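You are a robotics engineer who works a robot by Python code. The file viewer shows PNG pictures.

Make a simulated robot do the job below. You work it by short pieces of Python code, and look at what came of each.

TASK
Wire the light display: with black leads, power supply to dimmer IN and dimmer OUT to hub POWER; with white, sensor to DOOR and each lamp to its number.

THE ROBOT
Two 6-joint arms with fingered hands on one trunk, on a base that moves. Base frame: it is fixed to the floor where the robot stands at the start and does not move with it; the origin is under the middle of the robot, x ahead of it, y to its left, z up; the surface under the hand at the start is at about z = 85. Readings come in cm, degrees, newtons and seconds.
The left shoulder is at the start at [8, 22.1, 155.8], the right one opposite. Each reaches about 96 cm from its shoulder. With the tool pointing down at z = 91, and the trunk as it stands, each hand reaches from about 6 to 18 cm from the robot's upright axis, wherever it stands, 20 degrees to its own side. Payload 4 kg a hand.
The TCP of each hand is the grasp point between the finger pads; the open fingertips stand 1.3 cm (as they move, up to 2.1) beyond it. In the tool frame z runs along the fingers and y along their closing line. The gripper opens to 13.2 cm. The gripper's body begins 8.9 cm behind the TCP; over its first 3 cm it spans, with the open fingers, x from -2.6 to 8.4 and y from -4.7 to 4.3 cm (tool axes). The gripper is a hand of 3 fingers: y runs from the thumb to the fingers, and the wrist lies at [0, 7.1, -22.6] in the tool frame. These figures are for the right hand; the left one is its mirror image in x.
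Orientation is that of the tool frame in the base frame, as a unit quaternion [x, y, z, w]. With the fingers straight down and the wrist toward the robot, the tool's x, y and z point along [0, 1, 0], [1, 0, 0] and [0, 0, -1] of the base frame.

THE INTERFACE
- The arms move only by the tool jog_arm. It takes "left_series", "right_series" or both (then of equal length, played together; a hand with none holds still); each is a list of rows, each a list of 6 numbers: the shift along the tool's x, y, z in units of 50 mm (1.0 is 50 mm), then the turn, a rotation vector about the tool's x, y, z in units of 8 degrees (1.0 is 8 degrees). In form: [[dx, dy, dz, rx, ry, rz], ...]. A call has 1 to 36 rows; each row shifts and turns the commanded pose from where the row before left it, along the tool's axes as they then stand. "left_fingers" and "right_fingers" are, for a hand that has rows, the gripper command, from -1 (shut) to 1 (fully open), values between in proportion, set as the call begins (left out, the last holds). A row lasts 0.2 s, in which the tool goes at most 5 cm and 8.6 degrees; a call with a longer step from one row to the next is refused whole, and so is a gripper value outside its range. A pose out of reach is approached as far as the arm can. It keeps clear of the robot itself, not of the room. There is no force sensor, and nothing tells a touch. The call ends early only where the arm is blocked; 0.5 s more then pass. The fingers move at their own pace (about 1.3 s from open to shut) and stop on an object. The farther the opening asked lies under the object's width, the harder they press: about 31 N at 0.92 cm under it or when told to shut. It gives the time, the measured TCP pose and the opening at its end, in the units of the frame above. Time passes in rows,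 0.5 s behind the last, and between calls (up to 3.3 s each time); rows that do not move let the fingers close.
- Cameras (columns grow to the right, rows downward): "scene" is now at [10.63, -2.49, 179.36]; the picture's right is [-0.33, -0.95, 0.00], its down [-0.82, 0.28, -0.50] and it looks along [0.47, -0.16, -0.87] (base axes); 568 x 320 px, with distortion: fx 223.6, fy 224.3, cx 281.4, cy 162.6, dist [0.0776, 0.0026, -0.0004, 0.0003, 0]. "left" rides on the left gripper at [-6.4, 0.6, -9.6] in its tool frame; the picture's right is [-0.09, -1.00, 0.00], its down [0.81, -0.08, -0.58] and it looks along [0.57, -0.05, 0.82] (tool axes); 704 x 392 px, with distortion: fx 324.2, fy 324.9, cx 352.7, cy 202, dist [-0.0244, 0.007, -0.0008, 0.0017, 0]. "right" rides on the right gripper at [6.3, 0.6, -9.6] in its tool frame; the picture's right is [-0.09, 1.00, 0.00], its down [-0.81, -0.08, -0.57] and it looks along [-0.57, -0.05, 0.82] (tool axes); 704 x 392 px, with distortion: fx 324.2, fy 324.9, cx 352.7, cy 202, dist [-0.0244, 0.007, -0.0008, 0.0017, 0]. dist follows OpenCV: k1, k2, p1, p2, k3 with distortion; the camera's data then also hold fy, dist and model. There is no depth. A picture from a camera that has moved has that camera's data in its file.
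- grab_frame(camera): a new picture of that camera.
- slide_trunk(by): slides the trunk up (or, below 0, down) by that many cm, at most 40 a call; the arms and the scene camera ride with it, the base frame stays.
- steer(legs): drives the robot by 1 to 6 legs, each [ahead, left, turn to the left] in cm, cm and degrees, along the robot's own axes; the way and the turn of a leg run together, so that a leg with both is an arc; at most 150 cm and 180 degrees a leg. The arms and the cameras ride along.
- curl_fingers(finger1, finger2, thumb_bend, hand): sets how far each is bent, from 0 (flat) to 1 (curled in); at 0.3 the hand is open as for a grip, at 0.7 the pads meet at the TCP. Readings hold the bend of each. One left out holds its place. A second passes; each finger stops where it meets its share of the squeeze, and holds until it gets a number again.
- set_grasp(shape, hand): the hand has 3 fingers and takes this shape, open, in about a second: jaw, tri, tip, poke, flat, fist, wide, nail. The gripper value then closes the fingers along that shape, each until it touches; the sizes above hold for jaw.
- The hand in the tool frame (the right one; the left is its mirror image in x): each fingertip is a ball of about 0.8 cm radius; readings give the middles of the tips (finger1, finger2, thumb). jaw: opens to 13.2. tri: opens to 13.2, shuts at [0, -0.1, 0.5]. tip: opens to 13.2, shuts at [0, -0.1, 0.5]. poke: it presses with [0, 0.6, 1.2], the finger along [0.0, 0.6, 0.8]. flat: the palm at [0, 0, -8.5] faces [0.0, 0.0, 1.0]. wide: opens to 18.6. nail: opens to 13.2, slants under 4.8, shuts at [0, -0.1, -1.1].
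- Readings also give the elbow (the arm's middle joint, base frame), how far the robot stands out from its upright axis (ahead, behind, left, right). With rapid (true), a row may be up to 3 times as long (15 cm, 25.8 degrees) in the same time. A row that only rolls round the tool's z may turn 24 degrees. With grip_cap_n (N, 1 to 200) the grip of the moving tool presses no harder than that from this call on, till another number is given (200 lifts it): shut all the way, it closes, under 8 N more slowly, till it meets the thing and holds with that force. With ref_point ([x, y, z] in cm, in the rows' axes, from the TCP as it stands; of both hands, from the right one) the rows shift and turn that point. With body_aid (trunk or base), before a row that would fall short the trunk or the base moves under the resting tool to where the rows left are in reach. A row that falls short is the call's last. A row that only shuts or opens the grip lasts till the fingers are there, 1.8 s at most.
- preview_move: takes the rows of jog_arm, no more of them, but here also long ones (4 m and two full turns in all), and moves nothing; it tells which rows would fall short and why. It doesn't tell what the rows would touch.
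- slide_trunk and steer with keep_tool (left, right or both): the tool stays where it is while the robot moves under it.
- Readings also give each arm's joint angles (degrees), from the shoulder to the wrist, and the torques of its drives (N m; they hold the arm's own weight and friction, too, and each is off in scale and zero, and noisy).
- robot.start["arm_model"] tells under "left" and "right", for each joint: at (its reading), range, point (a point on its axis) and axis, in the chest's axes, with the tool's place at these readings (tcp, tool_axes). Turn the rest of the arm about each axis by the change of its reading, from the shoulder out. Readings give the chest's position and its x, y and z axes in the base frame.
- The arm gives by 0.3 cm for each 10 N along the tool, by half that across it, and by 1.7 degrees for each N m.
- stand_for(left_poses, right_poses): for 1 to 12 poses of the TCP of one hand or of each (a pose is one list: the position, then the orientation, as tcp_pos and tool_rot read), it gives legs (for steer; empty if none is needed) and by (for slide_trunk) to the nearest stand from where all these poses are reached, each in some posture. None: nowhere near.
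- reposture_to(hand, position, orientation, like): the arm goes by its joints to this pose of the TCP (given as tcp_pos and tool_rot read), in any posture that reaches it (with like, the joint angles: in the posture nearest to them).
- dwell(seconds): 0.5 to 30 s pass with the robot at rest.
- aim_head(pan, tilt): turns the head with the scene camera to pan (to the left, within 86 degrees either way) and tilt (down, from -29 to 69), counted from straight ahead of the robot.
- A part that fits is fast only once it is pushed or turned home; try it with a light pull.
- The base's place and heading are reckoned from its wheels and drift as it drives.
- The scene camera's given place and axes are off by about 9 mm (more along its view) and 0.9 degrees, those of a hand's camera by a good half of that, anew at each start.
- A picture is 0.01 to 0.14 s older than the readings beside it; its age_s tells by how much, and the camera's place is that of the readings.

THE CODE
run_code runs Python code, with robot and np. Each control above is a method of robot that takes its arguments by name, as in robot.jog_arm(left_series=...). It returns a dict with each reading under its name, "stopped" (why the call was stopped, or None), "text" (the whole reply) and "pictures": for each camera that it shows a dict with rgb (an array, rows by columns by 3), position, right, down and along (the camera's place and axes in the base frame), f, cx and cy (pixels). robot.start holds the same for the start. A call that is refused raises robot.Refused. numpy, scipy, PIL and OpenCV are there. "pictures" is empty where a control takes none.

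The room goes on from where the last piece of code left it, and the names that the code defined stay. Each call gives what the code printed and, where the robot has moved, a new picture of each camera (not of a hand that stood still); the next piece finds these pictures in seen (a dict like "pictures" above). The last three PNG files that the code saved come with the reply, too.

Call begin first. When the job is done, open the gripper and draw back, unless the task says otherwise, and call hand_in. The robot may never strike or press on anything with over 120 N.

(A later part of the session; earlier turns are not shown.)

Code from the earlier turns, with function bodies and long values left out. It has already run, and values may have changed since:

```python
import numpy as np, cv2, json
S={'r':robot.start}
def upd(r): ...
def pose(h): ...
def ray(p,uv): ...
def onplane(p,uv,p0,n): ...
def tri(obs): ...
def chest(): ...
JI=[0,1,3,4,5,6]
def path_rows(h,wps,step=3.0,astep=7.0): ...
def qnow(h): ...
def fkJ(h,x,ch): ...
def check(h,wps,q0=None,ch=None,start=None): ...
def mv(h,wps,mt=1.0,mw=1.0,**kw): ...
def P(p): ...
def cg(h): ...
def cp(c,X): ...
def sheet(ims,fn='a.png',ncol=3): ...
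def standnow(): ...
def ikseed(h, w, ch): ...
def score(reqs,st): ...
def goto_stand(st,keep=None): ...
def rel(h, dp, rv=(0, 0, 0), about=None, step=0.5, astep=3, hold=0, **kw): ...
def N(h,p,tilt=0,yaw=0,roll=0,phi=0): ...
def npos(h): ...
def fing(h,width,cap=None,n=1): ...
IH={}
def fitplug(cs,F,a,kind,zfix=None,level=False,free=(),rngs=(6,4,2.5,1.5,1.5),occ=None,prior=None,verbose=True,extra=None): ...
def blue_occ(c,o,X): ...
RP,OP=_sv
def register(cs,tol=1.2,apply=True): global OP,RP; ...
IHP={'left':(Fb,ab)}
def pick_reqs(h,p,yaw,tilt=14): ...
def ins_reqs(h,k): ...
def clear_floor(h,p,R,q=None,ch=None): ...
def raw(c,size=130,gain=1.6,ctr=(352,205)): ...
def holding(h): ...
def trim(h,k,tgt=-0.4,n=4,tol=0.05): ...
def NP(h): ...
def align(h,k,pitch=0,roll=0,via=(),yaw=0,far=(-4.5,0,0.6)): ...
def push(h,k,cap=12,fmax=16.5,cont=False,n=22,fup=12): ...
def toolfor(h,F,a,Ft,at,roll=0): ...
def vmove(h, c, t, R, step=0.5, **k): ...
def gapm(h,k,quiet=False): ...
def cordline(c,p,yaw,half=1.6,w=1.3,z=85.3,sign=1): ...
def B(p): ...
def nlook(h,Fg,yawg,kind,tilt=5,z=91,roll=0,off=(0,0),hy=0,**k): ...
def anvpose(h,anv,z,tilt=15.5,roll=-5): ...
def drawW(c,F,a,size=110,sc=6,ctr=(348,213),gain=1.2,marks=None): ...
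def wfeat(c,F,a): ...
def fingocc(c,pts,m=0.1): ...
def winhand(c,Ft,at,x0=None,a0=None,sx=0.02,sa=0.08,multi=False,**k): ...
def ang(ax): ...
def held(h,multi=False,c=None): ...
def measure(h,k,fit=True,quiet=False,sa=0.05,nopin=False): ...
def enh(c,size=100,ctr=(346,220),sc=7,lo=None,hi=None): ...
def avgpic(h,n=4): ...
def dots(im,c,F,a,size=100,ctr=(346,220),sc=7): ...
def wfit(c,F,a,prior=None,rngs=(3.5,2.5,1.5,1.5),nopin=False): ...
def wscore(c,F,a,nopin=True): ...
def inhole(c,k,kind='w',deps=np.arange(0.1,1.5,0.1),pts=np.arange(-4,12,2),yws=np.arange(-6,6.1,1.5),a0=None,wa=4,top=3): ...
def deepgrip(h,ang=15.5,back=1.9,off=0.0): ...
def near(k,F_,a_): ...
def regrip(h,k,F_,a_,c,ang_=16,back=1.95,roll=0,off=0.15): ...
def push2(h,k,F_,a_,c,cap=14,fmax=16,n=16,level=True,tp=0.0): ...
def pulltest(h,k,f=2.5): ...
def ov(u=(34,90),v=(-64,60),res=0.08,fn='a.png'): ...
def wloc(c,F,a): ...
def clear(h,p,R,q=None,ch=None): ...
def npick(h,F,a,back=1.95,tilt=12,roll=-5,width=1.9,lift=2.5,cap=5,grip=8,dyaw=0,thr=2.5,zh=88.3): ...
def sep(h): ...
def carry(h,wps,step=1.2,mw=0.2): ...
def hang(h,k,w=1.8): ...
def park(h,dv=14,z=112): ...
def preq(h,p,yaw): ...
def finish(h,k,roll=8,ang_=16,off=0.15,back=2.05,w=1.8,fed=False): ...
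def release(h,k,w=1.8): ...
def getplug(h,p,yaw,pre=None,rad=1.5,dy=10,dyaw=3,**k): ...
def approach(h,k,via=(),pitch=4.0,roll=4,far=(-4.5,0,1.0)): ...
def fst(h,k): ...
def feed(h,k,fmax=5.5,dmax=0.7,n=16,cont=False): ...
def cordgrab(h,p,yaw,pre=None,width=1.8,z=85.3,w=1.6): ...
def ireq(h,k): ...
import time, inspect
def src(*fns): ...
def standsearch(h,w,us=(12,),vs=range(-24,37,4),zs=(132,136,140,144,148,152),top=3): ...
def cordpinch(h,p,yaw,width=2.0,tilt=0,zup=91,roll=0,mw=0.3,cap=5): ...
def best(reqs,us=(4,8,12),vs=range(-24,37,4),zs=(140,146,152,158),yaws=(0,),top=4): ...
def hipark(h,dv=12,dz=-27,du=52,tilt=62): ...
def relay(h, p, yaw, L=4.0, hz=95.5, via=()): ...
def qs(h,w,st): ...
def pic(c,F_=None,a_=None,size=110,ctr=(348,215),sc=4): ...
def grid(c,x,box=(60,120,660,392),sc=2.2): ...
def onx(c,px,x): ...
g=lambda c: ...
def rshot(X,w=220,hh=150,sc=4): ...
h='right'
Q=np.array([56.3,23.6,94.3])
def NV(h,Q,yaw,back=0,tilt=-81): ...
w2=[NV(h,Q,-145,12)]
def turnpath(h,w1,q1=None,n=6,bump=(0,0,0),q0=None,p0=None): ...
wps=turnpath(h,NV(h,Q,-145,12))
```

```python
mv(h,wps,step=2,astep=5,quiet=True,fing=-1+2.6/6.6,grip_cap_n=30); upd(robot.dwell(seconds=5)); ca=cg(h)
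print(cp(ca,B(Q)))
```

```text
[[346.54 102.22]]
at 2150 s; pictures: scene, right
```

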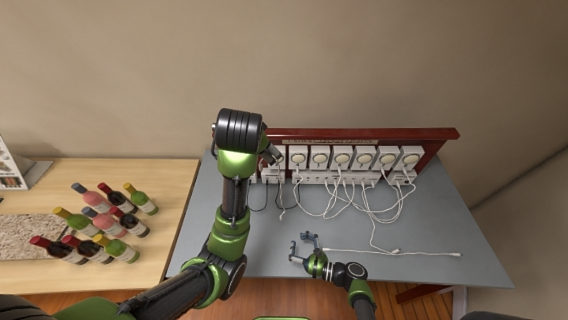

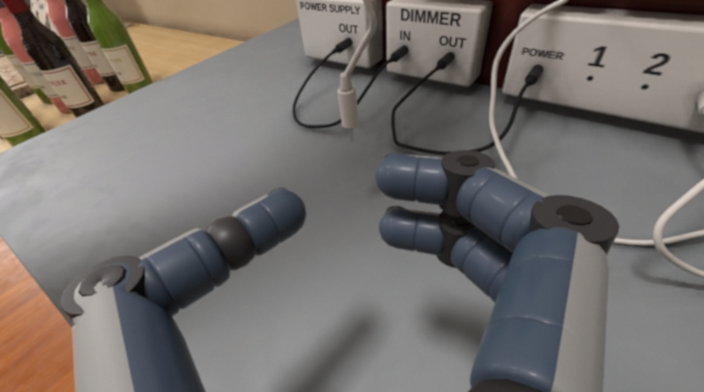

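```python
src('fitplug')
w=NV(h,Q,-145,5); w=(w[0]-w[1][:,1]*2.5,w[1]); mv(h,[w],step=1.0,quiet=True); cb=cg(h)
F0=onplane(ca,(349.3,126),B(Q),ca['R'][:,2])[0] if False else None
d=ray(ca,(349.3,125.5))[0]; n=ca['R'][:,2]; F0=ca['position']+d*((B(Q)-ca['position'])@n)/(d@n); a0=np.array([0,0,-1.]); print(P(F0))
F1,a1,_=fitplug([ca],F0,a0,'w',rngs=(5,3,2,1.5)); print(P(F1),a1)
F2,a2,_=fitplug([ca,cb],F1,a1,'w',rngs=(8,6,4,3,2,1.5)); print(P(F2),a2,S['fit'])
sheet([pic(c_,F2,a2,ctr=tuple(cp(c_,F2-a2)[0].astype(int)),size=100,sc=5) for c_ in (ca,cb)],'a.png',2)
```

```text
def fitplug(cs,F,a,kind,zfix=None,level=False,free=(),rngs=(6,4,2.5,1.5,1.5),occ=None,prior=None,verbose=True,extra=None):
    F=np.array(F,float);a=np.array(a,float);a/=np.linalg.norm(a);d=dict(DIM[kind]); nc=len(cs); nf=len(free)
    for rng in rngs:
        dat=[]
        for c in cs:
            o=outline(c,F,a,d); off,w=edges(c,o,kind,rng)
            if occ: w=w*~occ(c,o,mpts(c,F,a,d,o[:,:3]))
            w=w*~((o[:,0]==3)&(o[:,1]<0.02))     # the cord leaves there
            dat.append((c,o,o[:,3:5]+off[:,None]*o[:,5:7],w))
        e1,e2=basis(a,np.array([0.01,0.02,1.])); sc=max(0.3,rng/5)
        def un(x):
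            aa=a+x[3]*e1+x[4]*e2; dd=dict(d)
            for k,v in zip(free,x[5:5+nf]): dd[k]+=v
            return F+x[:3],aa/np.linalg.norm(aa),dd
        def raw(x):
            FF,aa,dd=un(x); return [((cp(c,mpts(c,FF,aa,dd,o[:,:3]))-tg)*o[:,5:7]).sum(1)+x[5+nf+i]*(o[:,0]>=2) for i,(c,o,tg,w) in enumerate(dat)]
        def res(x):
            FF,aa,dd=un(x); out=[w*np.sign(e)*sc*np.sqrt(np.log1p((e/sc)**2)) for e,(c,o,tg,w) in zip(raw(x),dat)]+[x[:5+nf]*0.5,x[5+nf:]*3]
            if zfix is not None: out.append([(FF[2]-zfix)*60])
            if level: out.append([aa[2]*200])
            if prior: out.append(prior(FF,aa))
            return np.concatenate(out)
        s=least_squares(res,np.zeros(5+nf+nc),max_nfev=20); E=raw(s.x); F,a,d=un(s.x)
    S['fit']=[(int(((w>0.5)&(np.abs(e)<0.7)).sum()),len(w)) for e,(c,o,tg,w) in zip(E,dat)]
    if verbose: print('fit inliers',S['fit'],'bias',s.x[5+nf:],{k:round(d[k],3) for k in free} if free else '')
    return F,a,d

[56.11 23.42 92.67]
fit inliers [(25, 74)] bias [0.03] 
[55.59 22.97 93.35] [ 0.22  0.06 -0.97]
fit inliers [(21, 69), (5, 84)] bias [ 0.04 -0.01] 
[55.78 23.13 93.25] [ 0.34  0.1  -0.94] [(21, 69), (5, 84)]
at 2152 s; pictures: scene, right, a.png
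```

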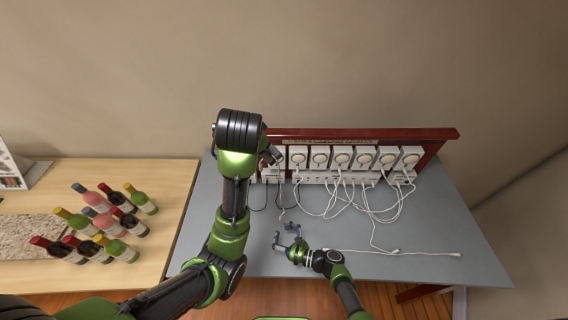

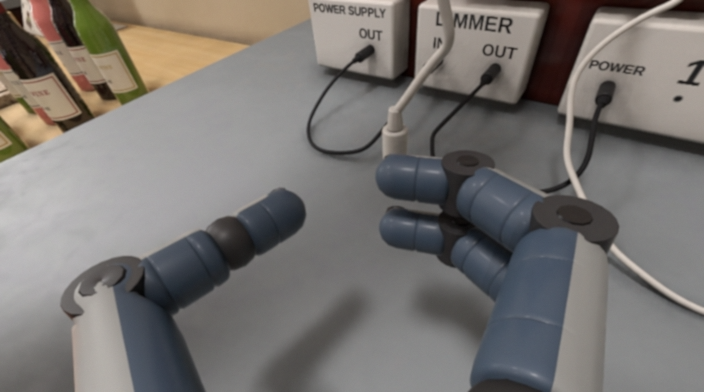

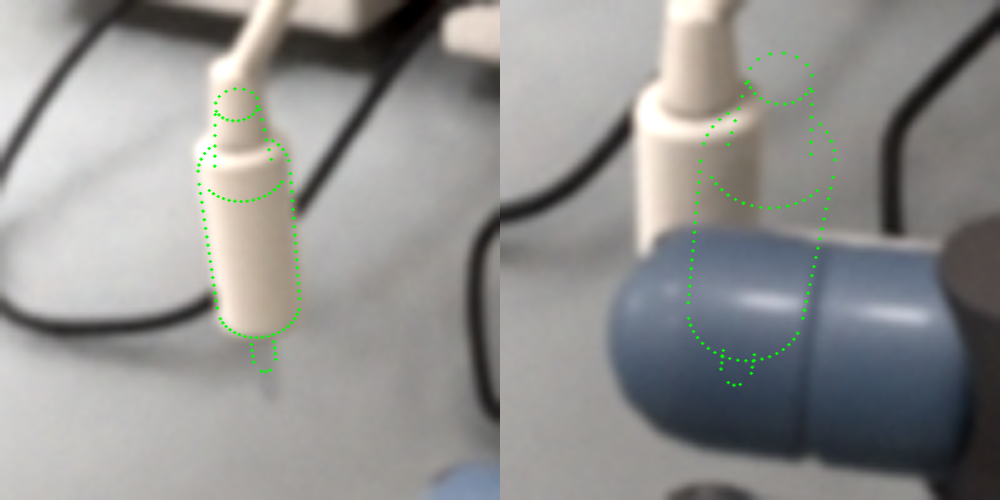

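```python
X,e=tri([(ca,np.array([346.5,91.])),(cb,np.array([395.,131.]))]); print(P(X),e)
F0=X+a0*2.54; Q=P(F0-a0*1.85); print(Q)
mv(h,[NV(h,Q,-145,4.5)],step=1.0,quiet=True); upd(robot.dwell(seconds=3)); cc=cg(h)
vpri=lambda F,a:[a[0]*60,a[1]*60]
for cs in ([cc],[ca,cc]):
    F2,a2,_=fitplug(cs,F0,a0,'w',rngs=(6,4,3,2,1.5),prior=vpri,occ=blue_occ); print(P(F2),a2,S['fit'])
sheet([pic(c_,F2,a2,ctr=tuple(cp(c_,F2-a2)[0].astype(int)),size=100,sc=5) for c_ in (ca,cc)],'a.png',2)
```

```text
[57.15 24.25 94.51] [array([-0.9,  1.2]), array([ 1.3, -1.6])]
[57.15 24.25 93.82]
fit inliers [(4, 84)] bias [-0.01] 
[58.82 25.51 90.13] [-0.  0. -1.] [(4, 84)]
fit inliers [(29, 76), (4, 106)] bias [-0.07  0.01] 
[56.79 24.   92.31] [ 0.   -0.01 -1.  ] [(29, 76), (4, 106)]
at 2156 s; pictures: scene, right, a.png
```

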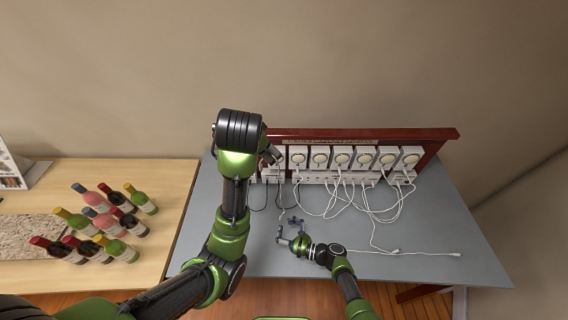

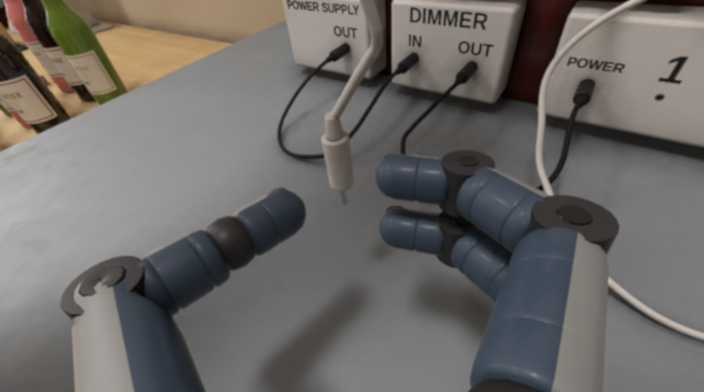

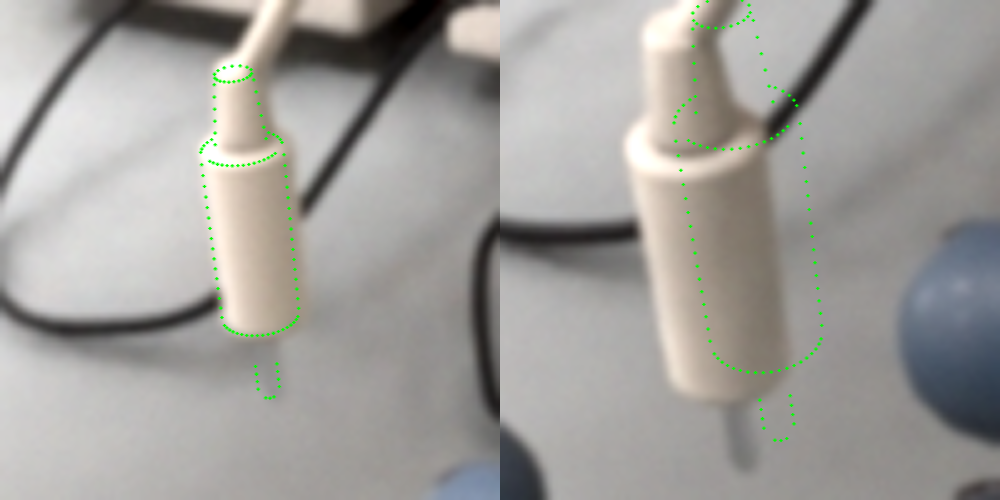

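```python
upd(robot.dwell(seconds=15)); cs=[]
for i in range(3): upd(robot.dwell(seconds=0.5)); cs.append(cg(h))
def vloc(c,Fg,rng=1.0,dz=(-2,-1,0,1,2)):
    best=[]; c.pop('vis',None); R=c['R']; d=(Fg-c['position']); d/=np.linalg.norm(d); e1=np.cross(d,[0,0,1.]); e1/=np.linalg.norm(e1); e2=np.cross(d,e1)
    for z in dz:
        for x in np.arange(-rng,rng+.01,0.08):
            for y in np.arange(-rng,rng+.01,0.08):
                F=Fg+d*z+e1*x+e2*y; best.append((wscore(c,F,a0,nopin=False),F))
    F=max(best,key=lambda b:b[0])[1]
    F,a=wfit(c,F,a0,prior=lambda F,a:[a[0]*15,a[1]*15],rngs=(3,2,1.5)); print('vloc',P(F),a,S['fit'],S['grp'],'tool',R.T@(F-c['t'])); return F,a
t0=time.time(); F2,a2=vloc(cs[-1],B([56.4,24.0,92.3]),rng=0.8,dz=(-1,0,1)); print(time.time()-t0)
ct=tuple(cp(cs[-1],F2-a2)[0].astype(int)); sheet([pic(c_,F2,a2,ctr=ct,size=100,sc=5) for c_ in cs],'a.png',3)
```

```text
vloc [55.63 23.52 93.07] [ 0. -0. -1.] [(85, 110)] [11, 13, 7, 9, 31, 8, 3, 2, 1] tool [-0.78 -0.2   2.01]
0.8414459228515625
at 2173 s; pictures: scene, a.png
```

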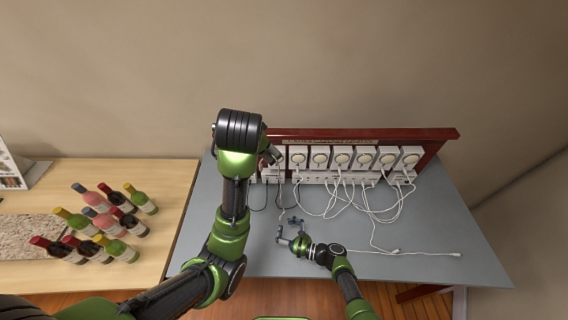

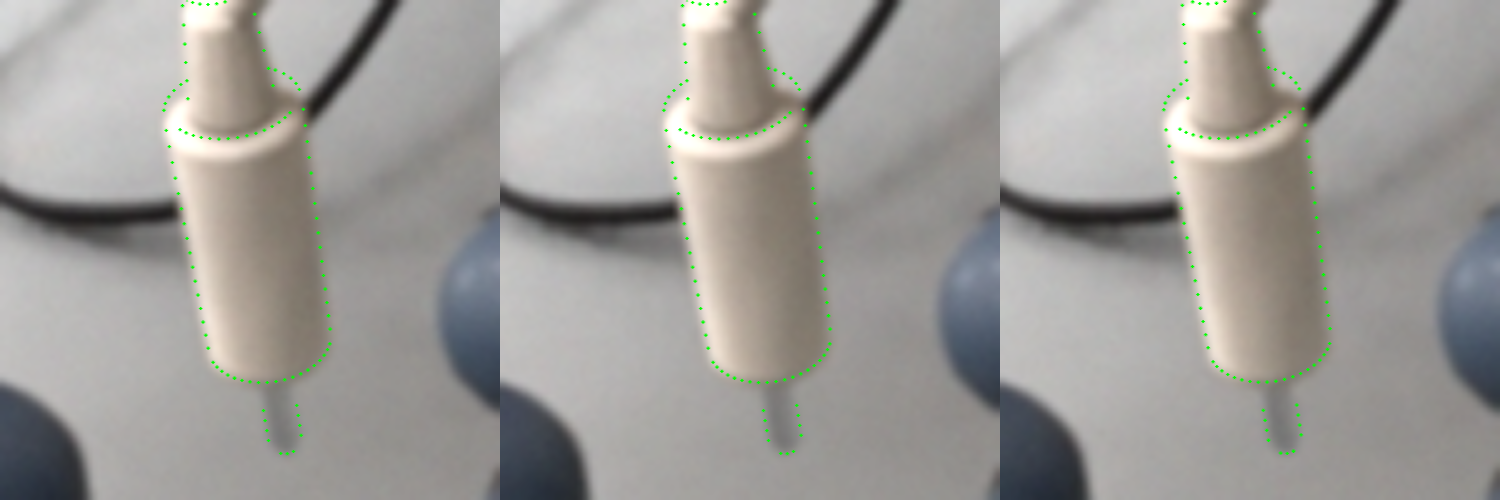

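```python
cA=cs[-1]; Q=P(F2-a2*1.85)+np.array([0.5,0.3,-0.4])
mv(h,[NV(h,Q,-168,3.5)],step=0.7,astep=3,quiet=True); upd(robot.dwell(seconds=10)); cB=cg(h)
F3,a3=vloc(cB,F2+(F2-cA['position'])*0.05,rng=0.8,dz=(-1,0,1))
X,e=tri([(cA,cp(cA,F2+a2*0.6)[0]),(cB,cp(cB,F3+a3*0.6)[0])]); print(P(X),e)
F4,a4,_=fitplug([cA,cB],X-a0*0.6,a0,'w',rngs=(3,2,1.5),prior=lambda F,a:[a[0]*15,a[1]*15],occ=blue_occ); print(P(F4),a4)
sheet([pic(c_,F4,a4,ctr=tuple(cp(c_,F4-a4)[0].astype(int)),size=110,sc=5) for c_ in (cA,cB)],'a.png',2)
```

```text
vloc [55.53 23.62 93.14] [ 0.01 -0.01 -1.  ] [(70, 105)] [12, 11, 5, 9, 22, 5, 3, 2, 1] tool [-1.35  0.01  1.93]
[55.88 23.73 92.19] [array([ 0. , -0.1]), array([0. , 0.1])]
fit inliers [(32, 111), (47, 109)] bias [0.03 0.02] 
[55.88 23.76 92.77] [ 0.   -0.01 -1.  ]
at 2185 s; pictures: scene, right, a.png
```

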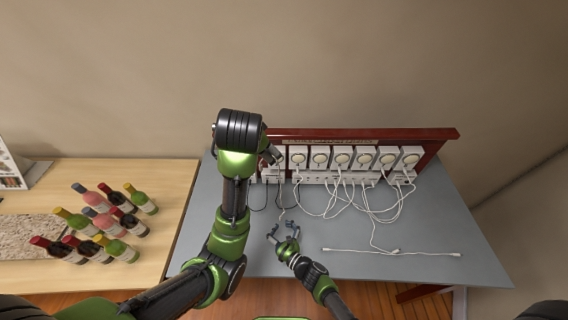

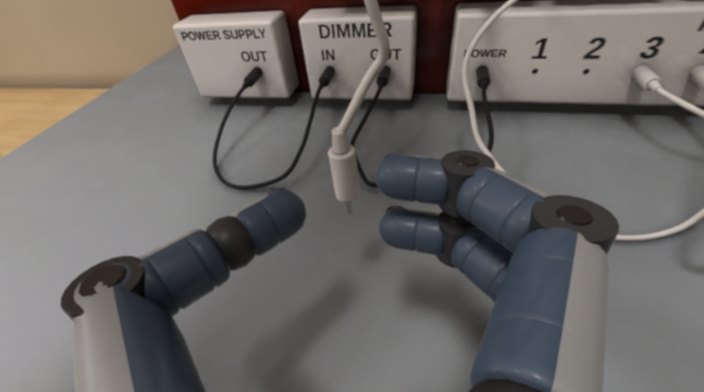

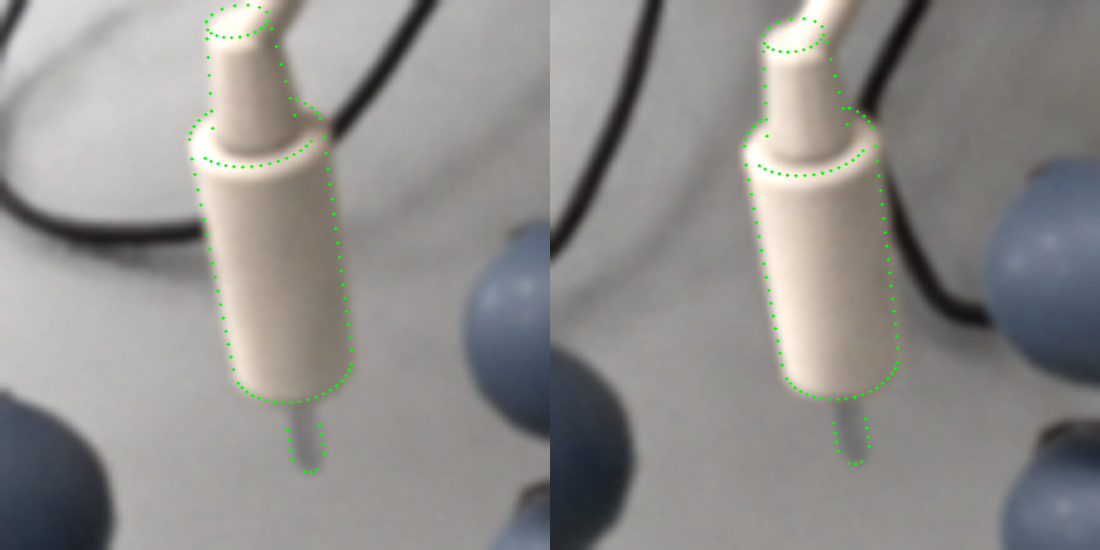

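```python
Q=P(F4-a4*1.8); t,R=NV(h,Q,-168,0.12); vmove(h,cB,t,R,step=0.5); upd(robot.dwell(seconds=3)); c=cg(h)
print(c['R'].T@(F4-c['t']),c['R'].T@a4)
F5,a5=wfit(c,F4,a4,prior=lambda F,a:np.r_[(F-F4)*6,(a-a4)*4],rngs=(3,2,1.5)); print(c['R'].T@(F5-c['t']),c['R'].T@a5,S['fit'],S['grp'])
sheet([pic(c),pic(c,F4,a4),pic(c,F5,a5)],'a.png',3)
```

```text
[-1.86 -0.09 -0.65] [-0.99  0.    0.16]
[-1.74 -0.05 -0.72] [-0.98  0.01  0.21] [(96, 111)] [15, 17, 10, 5, 30, 6, 2, 4, 7]
at 2190 s; pictures: scene, right, a.png
```

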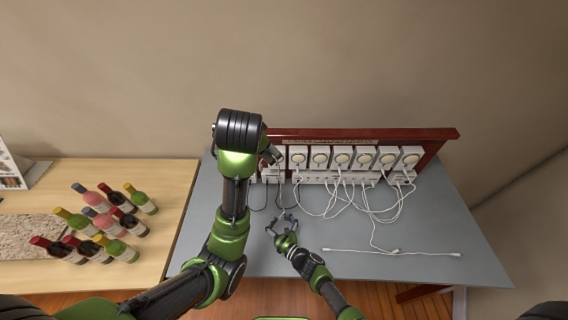

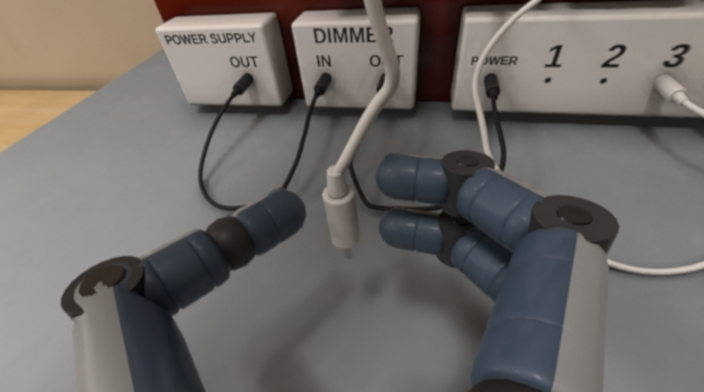

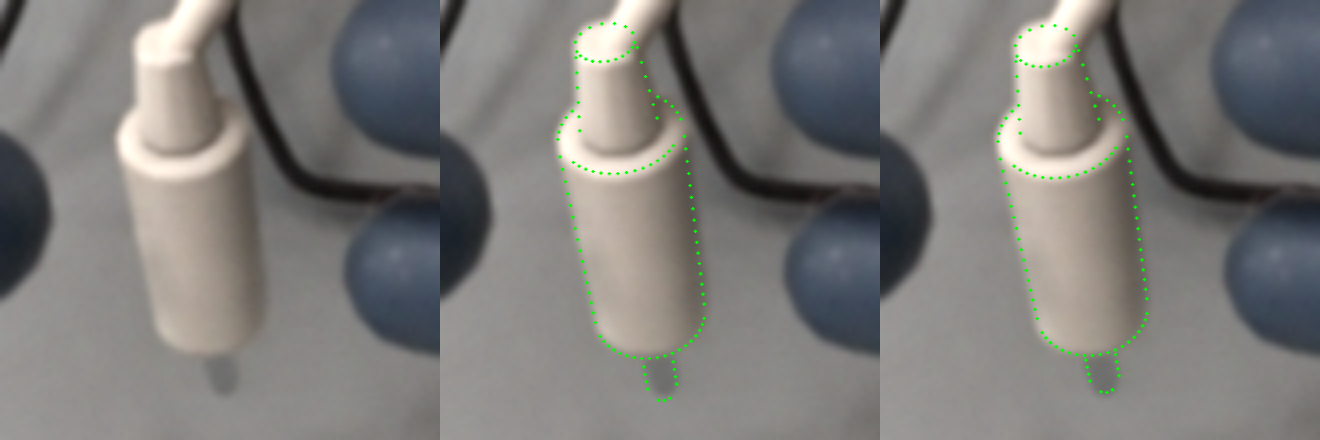

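```python
print(S['r'][h+'_fingertips']); Fp,ap_=c['R'].T@(F5-c['t']),c['R'].T@a5
fing(h,1.4,cap=4); fing(h,0,cap=4); fing(h,0,cap=10); c=cg(h); print(S['r'][h+'_fingertips'],sep(h))
x0=np.array([-1.78,-0.12,-0.7]); a_=np.array([ap_[0],-0.08,ap_[2]]); a_/=np.linalg.norm(a_)
Ft,at,Fw,aw=winhand(c,x0,a_,multi=True); IH[h]=(Ft,at,'w'); IHP[h]=(Ft,at); print(Ft,at,S['fit'],S['grp'])
sheet([pic(c),pic(c,Fw,aw)],'a.png',2)
```

```text
[[1.28, 2.17, -0.98], [-1.15, 2.14, -1.02], [0.05, -2.13, -1.18]]
[[1.16, 1.04, -1.14], [-1.28, 1.1, -1.07], [0.03, -1.22, -1.17]] 2.29
[-1.77 -0.07 -0.66] [-0.98 -0.04  0.2 ] [(54, 68)] [13, 4, 10, 5, 2, 8, 3, 4, 5]
at 2192 s; pictures: scene, right, a.png
```

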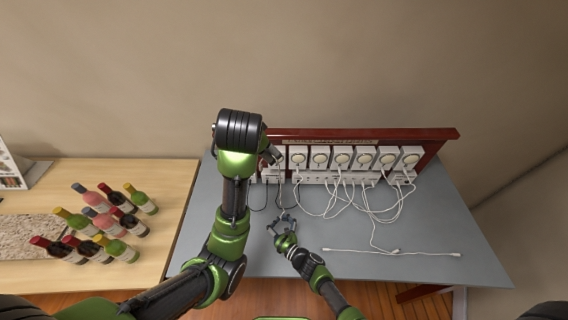

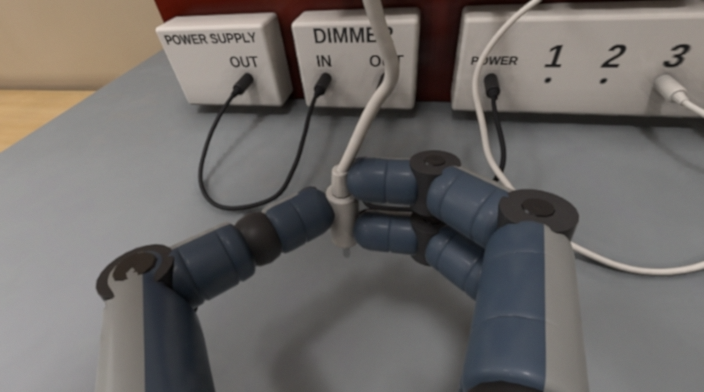

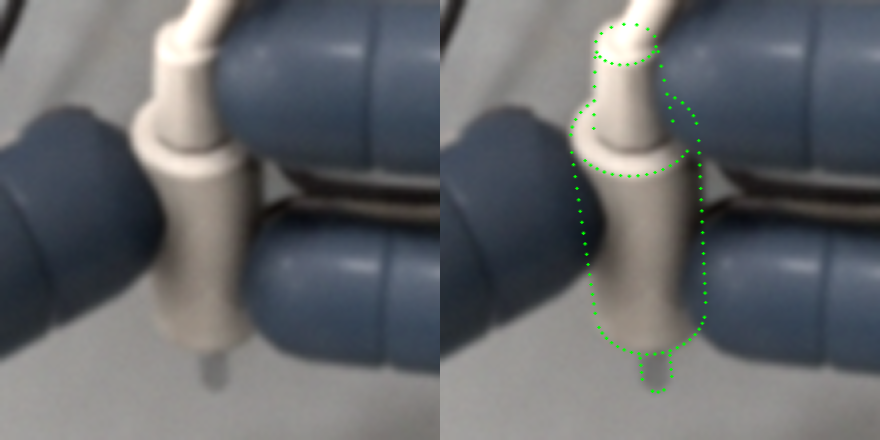

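```python
wR=N(h,(55,18,97),12,-5); wps=turnpath(h,wR,n=6,bump=(0,0,3)); print(check(h,wps))
for p_,R_ in wps: print(P(p_),'x',(R_[:,0]@RP).round(2),'z',(R_[:,2]@RP).round(2))
print(robot.preview_move(right_series=path_rows(h,wps,5,8)[:36])['text'][:100])
wl=[N('left',(55,40,128),20,-55),N('left',(52,52,114),12,-50)]; print(check('left',wl),robot.preview_move(left_series=path_rows('left',wl,5,8)[:36])['text'][:100])
```

```text
{'margin': 9.8, 'jump': 9.1, 'err': 0.0, 'minq6': 42, 'table': 5.22, 'wall': 14.28, 'q': array([ -32.6,   12.3,    0. ,   77.3,  -38.8, -105.2,  -53.2])}
[56.57 22.87 96.26] x [-0.25  0.24  0.94] z [0.81 0.58 0.06]
[56.3  21.9  97.59] x [-0.6   0.3   0.74] z [0.48 0.87 0.03]
[56.03 20.93 98.22] x [-0.83  0.26  0.49] z [ 0.16  0.96 -0.23]
[55.77 19.96 98.04] x [-0.95  0.18  0.24] z [-0.   0.8 -0.6]
[55.5  18.99 97.18] x [-0.99  0.11  0.01] z [ 0.04  0.44 -0.9 ]
[55.24 18.02 95.9 ] x [-0.97  0.09 -0.21] z [ 0.21 -0.02 -0.98]
every row is in reach
right fingertips at the last pose, as now bent (base frame): [[56.5, -1.5, 96.
{'margin': 5.0, 'jump': 3.3, 'err': 0.0, 'minq6': 82, 'table': 27.83, 'wall': 22.06, 'q': array([  10.8,   -4.8,    0. ,  126.6,  -10.2,  -81.6, -148.7])} every row is in reach
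left fingertips at the last pose, as now bent (base frame): [[65.4, 30.7, 113.
at 2192 s; pictures: scene
```

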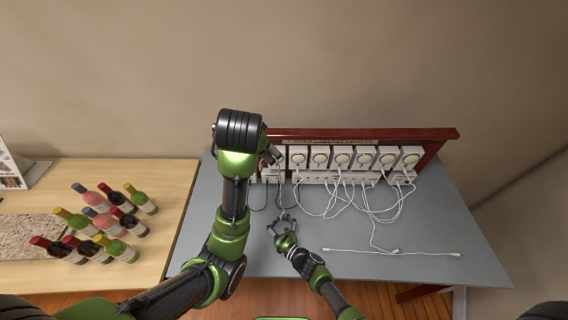

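```python
wl=[N('left',(55,40,128),20,-55),N('left',(53,52,114),12,-50),N('left',(52,55,103),8,-48)]; print(check('left',wl))
mv('left',wl,step=1.2,quiet=True)
wps=turnpath(h,wR,n=6,bump=(0,0,3)); carry(h,wps,step=1.2); c=cg(h)
Ft,at,_=IH[h]; Ft,at,Fw,aw=winhand(c,Ft,at,x0=IHP[h][0],a0=IHP[h][1],multi=True); print(Ft,at,S['fit'],S['grp']); IH[h]=(Ft,at,'w')
sheet([pic(c),pic(c,Fw,aw)],'a.png',2)
```

```text
{'margin': 5.0, 'jump': 4.3, 'err': 0.0, 'minq6': 65, 'table': 16.91, 'wall': 21.52, 'q': array([  13.2,   -7.5,    0. ,  110.6,  -13.8,  -64.8, -146.8])}
sep [2.22, 2.19, 2.19, 2.19, 2.19, 2.0]
[-1.74 -0.08 -0.54] [-0.98 -0.07  0.19] [(58, 71)] [7, 13, 11, 3, 8, 7, 2, 2, 5]
at 2219 s; pictures: scene, right, left, a.png
```

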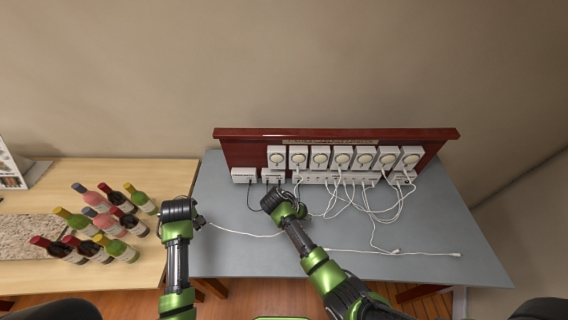

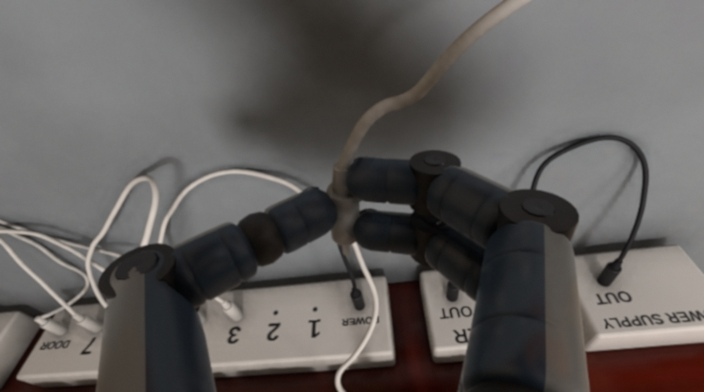

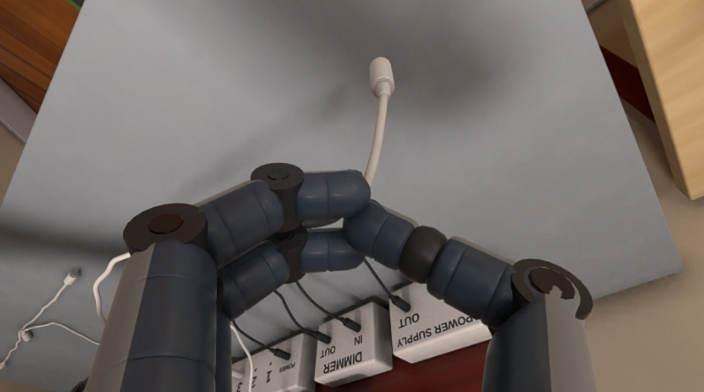

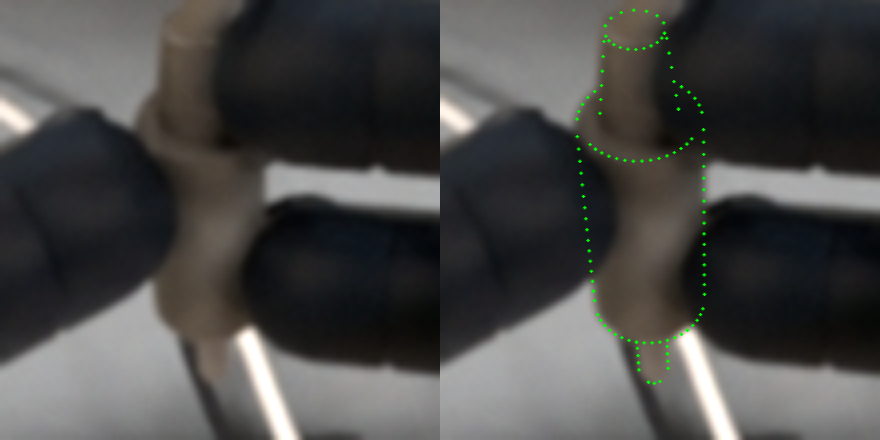

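```python
print(round(score(ireq(h,'H2'),standnow())),[(u,z,round(score(ireq(h,'H2'),(u,23,z,0)))) for u in (5,11) for z in (148,152,157)])
mv('left',[N('left',(51,46,99),8,-55)],step=1.2,quiet=True)
carry(h,[N(h,(56,9,96),12,0)],step=1.0); print(S['r'][h+'_fingertips'])
c=cg(h); Ft,at,_=IH[h]; Ft,at,Fw,aw=winhand(c,Ft,at,x0=IHP[h][0],a0=IHP[h][1],multi=True); print(Ft,at,S['fit'],S['grp'])
```

```text
-50 [(5, 148, 17), (5, 152, -50), (5, 157, -50), (11, 148, 25), (11, 152, 30), (11, 157, 12)]
sep [2.0]
[[1.21, 0.98, -1.05], [-1.28, 1.1, -1.07], [0.03, -0.96, -1.25]]
[-1.74 -0.08 -0.53] [-0.98 -0.06  0.18] [(62, 70)] [8, 14, 10, 6, 5, 8, 3, 3, 5]
at 2225 s; pictures: scene, right, left
```

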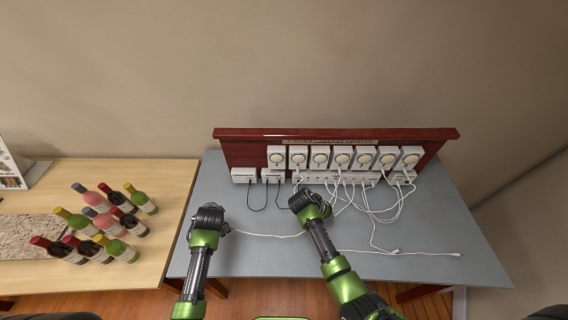

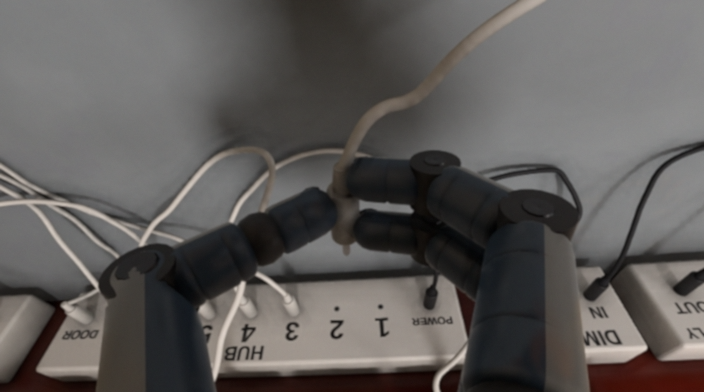

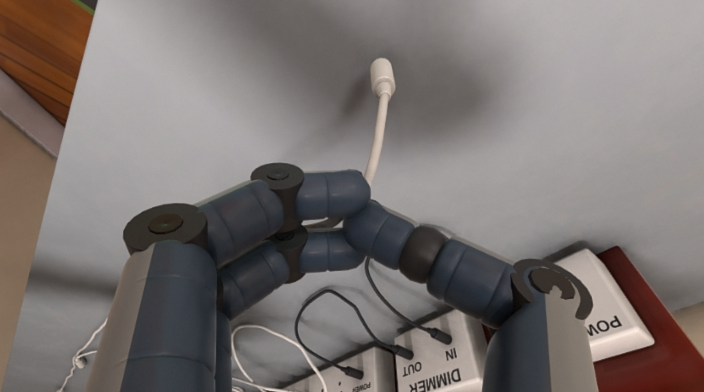

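```python
s=standnow(); goto_stand((11.3,s[1],152.5,s[3]),keep='both'); print(npos('right'),npos('left'),sep(h)); register([cg('right')],tol=1.5); print(round(score(ireq(h,'H2'),standnow())))
```

```text
stand [ 11.05  22.76 152.46   0.17] [47.3, 29.0, 31.8, 31.6]
[56.04  9.03 95.98] [50.91 46.04 98.97] 2.0
register n [21] d [-0.02 -0.1  -0.05 -0.04] rms 0.15
30
at 2229 s; pictures: scene
```

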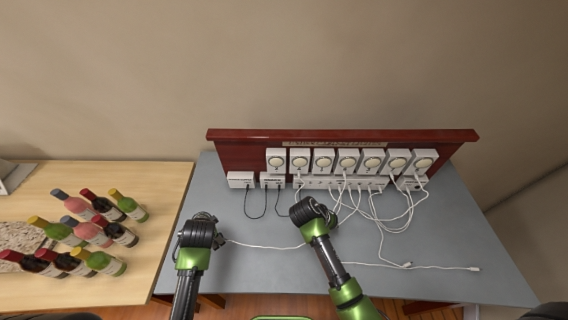

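```python
mv('left',[N('left',(50.5,42,97),7,-60)],step=1.0,quiet=True)
carry(h,[N(h,(61,9,96),12,2)],step=0.8)
mv('left',[N('left',(50.3,40.5,94.5),6,-62),N('left',(50,37,90.5),5,-65),N('left',(50,34,87.3),3,-68)],step=0.8,quiet=True,mt=0.4)
carry(h,[N(h,(66,8.8,95.5),13,3)],step=0.7)
```

```text
sep [2.0]
sep [2.0]
at 2240 s; pictures: scene, right, left
```

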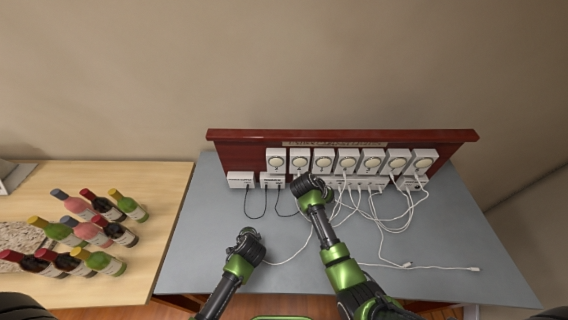

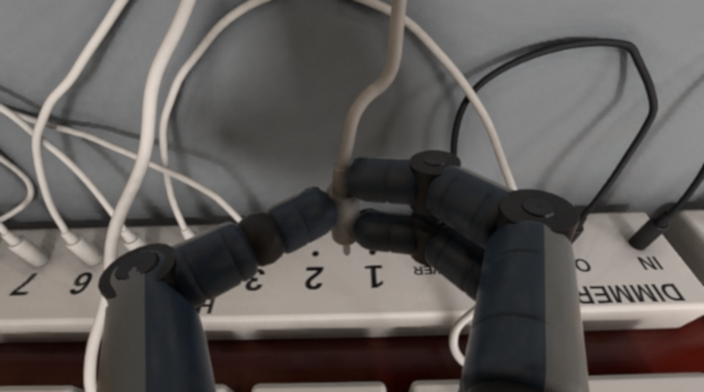

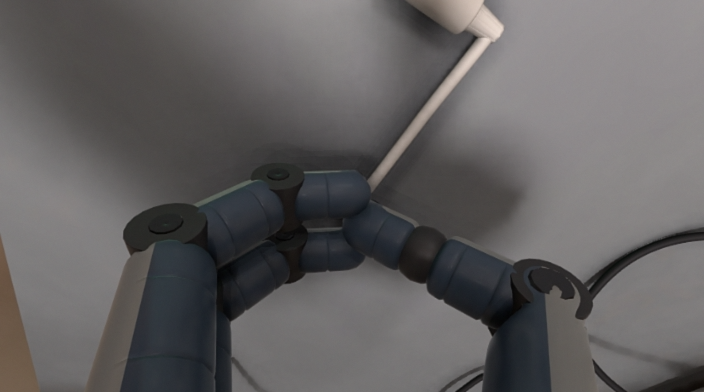

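```python
IH[h]=(Ft,at,'w'); IHP[h]=(Ft,at); k='H2'
ok=approach(h,k,via=[N(h,(69,8.3,93),13,3,2)],pitch=4,roll=5,far=(-3.5,0.6,1.0)); print(ok)
```

```text
sep [2.0, 2.0, 2.0]
tip-hole [-1.74  0.12  0.37] yaw 0.6 pitch 2.7 Ft [-1.73 -0.03 -0.49] [-0.98 -0.04  0.2 ] [(49, 58)] [6, 13, 11, 3, 8, 0, 0, 3, 5] lm 5 rms 0.07
tip-hole [-0.67 -0.01  0.44] yaw -0.2 pitch 3.7 Ft [-1.73 -0.05 -0.46] [-0.98 -0.05  0.21] [(54, 67)] [8, 12, 9, 4, 7, 3, 2, 4, 5] lm 3 rms 0.01
clear 1.90 14
True
at 2244 s; pictures: scene, right, b.png
```

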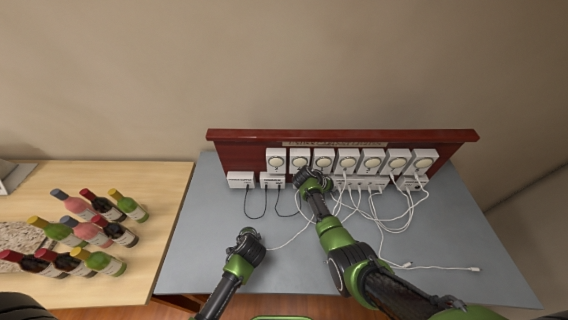

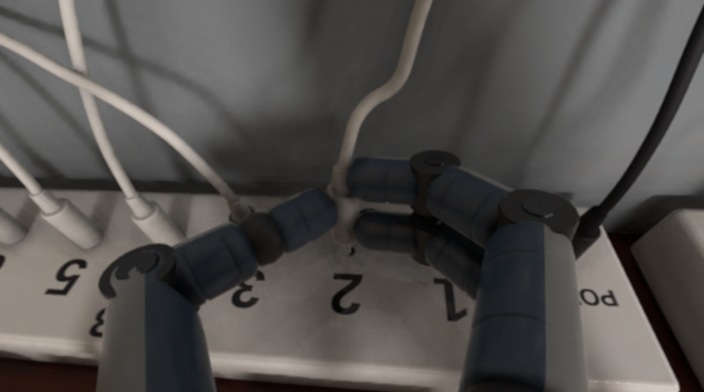

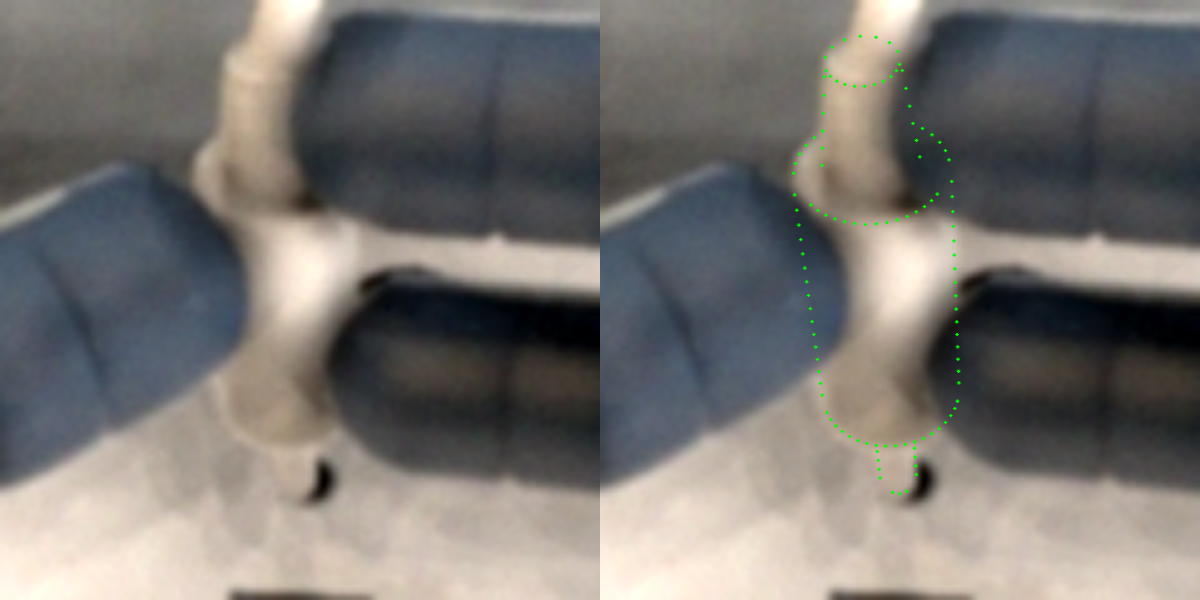

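```python
ok=finish(h,'H2',roll=6)
```

```text
e [-0.24  0.01  0.02] F [0. 0. 0.] yaw -0.2 pitch 3.8 clear 1.48 lm 4 sep 2.00
e [-0.05  0.03  0.  ] F [-0.7  0.4  1. ] yaw -0.2 pitch 3.7 clear 1.28 lm 4 sep 2.00
e [0.06 0.05 0.  ] F [-2.4  0.1  0.8] yaw -0.2 pitch 3.7 clear 1.17 lm 4 sep 2.00
e [0.25 0.03 0.12] F [-4.5 -0.3 -1.3] yaw -0.2 pitch 3.7 clear 0.98 lm 4 sep 2.00
e [0.26 0.03 0.11] F [-4.9 -0.2 -0.9] yaw -0.2 pitch 3.7 clear 0.97 lm 4 sep 2.00
e [0.5  0.05 0.23] F [-2.7 -0.3 -0.9] yaw -0.2 pitch 3.7 clear 0.78 lm 4 sep 2.01
e [0.54 0.03 0.26] F [-5.5  0.8  0.2] yaw -0.2 pitch 3.7 clear 0.73 lm 4 sep 2.01
inhole gap 0.64 yaw -0.4 pitch 3.5 [(60, 96)] [8, 13, 7, 4, 16, 0, 0, 4, 8] Ft [-1.86 -0.12 -0.27] [-0.98 -0.05  0.22] lm 3
inhole gap 0.61 yaw -0.4 pitch 3.7 [(58, 93)] [10, 15, 5, 10, 14, 0, 0, 4, 0] Ft [-2.02 -0.09 -0.44] [-0.96 -0.09  0.27] lm 3
inhole gap 0.62 yaw 0.4 pitch 1.6 [(48, 65)] [9, 13, 11, 7, 5, 0, 0, 3, 0] Ft [-2.01 -0.13 -0.41] [-0.95 -0.07  0.3 ] lm 3
[[1.2, 1.14, -1.12], [-1.3, 1.08, -1.11], [-0.02, -1.11, -1.27]]
gap 0.55 off [-0.07 -0.07] yaw -0.1 pitch 0.5 F [0. 0. 0.] clear 0.72 lm 3
gap 0.46 off [-0.11 -0.13] yaw -0.1 pitch 0.4 F [-2.3  0.5  0.4] clear 0.79 lm 3
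gap 0.36 off [-0.09 -0.11] yaw -0.1 pitch 0.4 F [-3.5 -0.6 -0.7] clear 0.69 lm 3
gap 0.25 off [-0.12 -0.11] yaw -0.1 pitch 0.4 F [-5.8  0.3 -0.3] clear 0.49 lm 3
gap -0.16 off [-0.09 -0.1 ] yaw -0.0 pitch 0.5 F [-3.8  0.4 -1. ] clear 0.08 lm 3
gap -0.19 off [-0.11 -0.1 ] yaw 0.0 pitch 0.4 F [-8.1  0.9 -0.7] clear 0.05 lm 3
gap -0.23 off [-0.1  -0.13] yaw -0.0 pitch 0.3 F [-10.5  -1.2  -0.3] clear 0.01 lm 3
inhole gap -0.03 yaw 0.4 pitch 0.9 [(36, 64)] [7, 6, 9, 5, 4, 0, 0, 3, 2] Ft [-1.87 -0.04 -0.61] [-0.95 -0.06  0.29] lm 3
HOME
pull: gap -0.11 F [ 6.1 -0.4 -2.2]
inhole gap 0.22 yaw -0.0 pitch -2.8 [(65, 91)] [11, 2, 9, 9, 23, 0, 0, 3, 8] Ft [-1.5   0.13 -0.64] [-0.93 -0.06  0.36] lm 3
inhole gap -0.07 yaw -0.4 pitch 1.0 [(59, 94)] [15, 17, 4, 6, 12, 0, 0, 1, 4] Ft [-1.76  0.15  1.89] [-0.95 -0.08  0.3 ] lm 3
DONE H2
at 2268 s; pictures: scene, right, a.png
```

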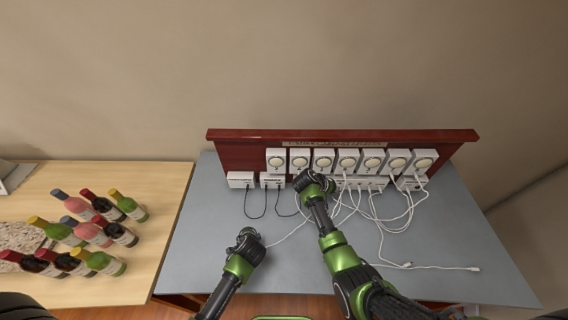

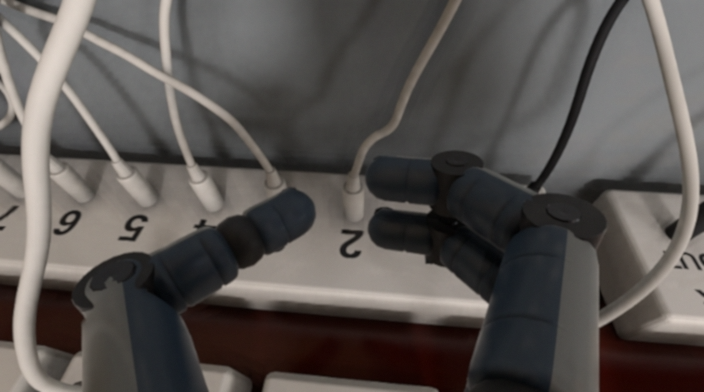

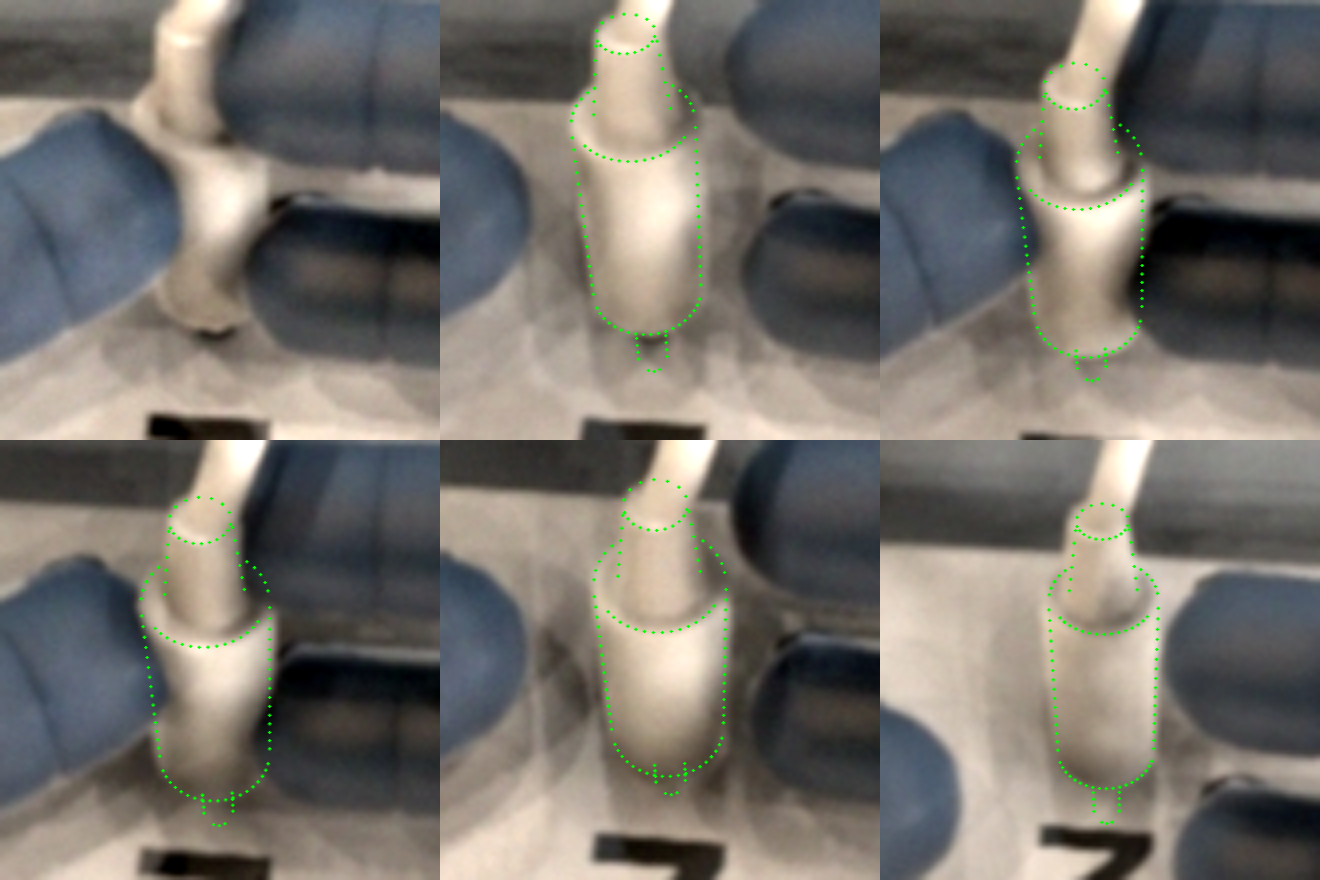

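```python
rel(h,(-3,1.2,2),step=1); rel(h,(-3,0.8,8),step=1.5); mv(h,[N(h,(56,-6,110),30,15)],quiet=True); park(h,dv=14,z=113); ov(u=(34,84),v=(-30,60),res=0.06)
```

```text
at 2275 s; pictures: scene, right, a.png
```

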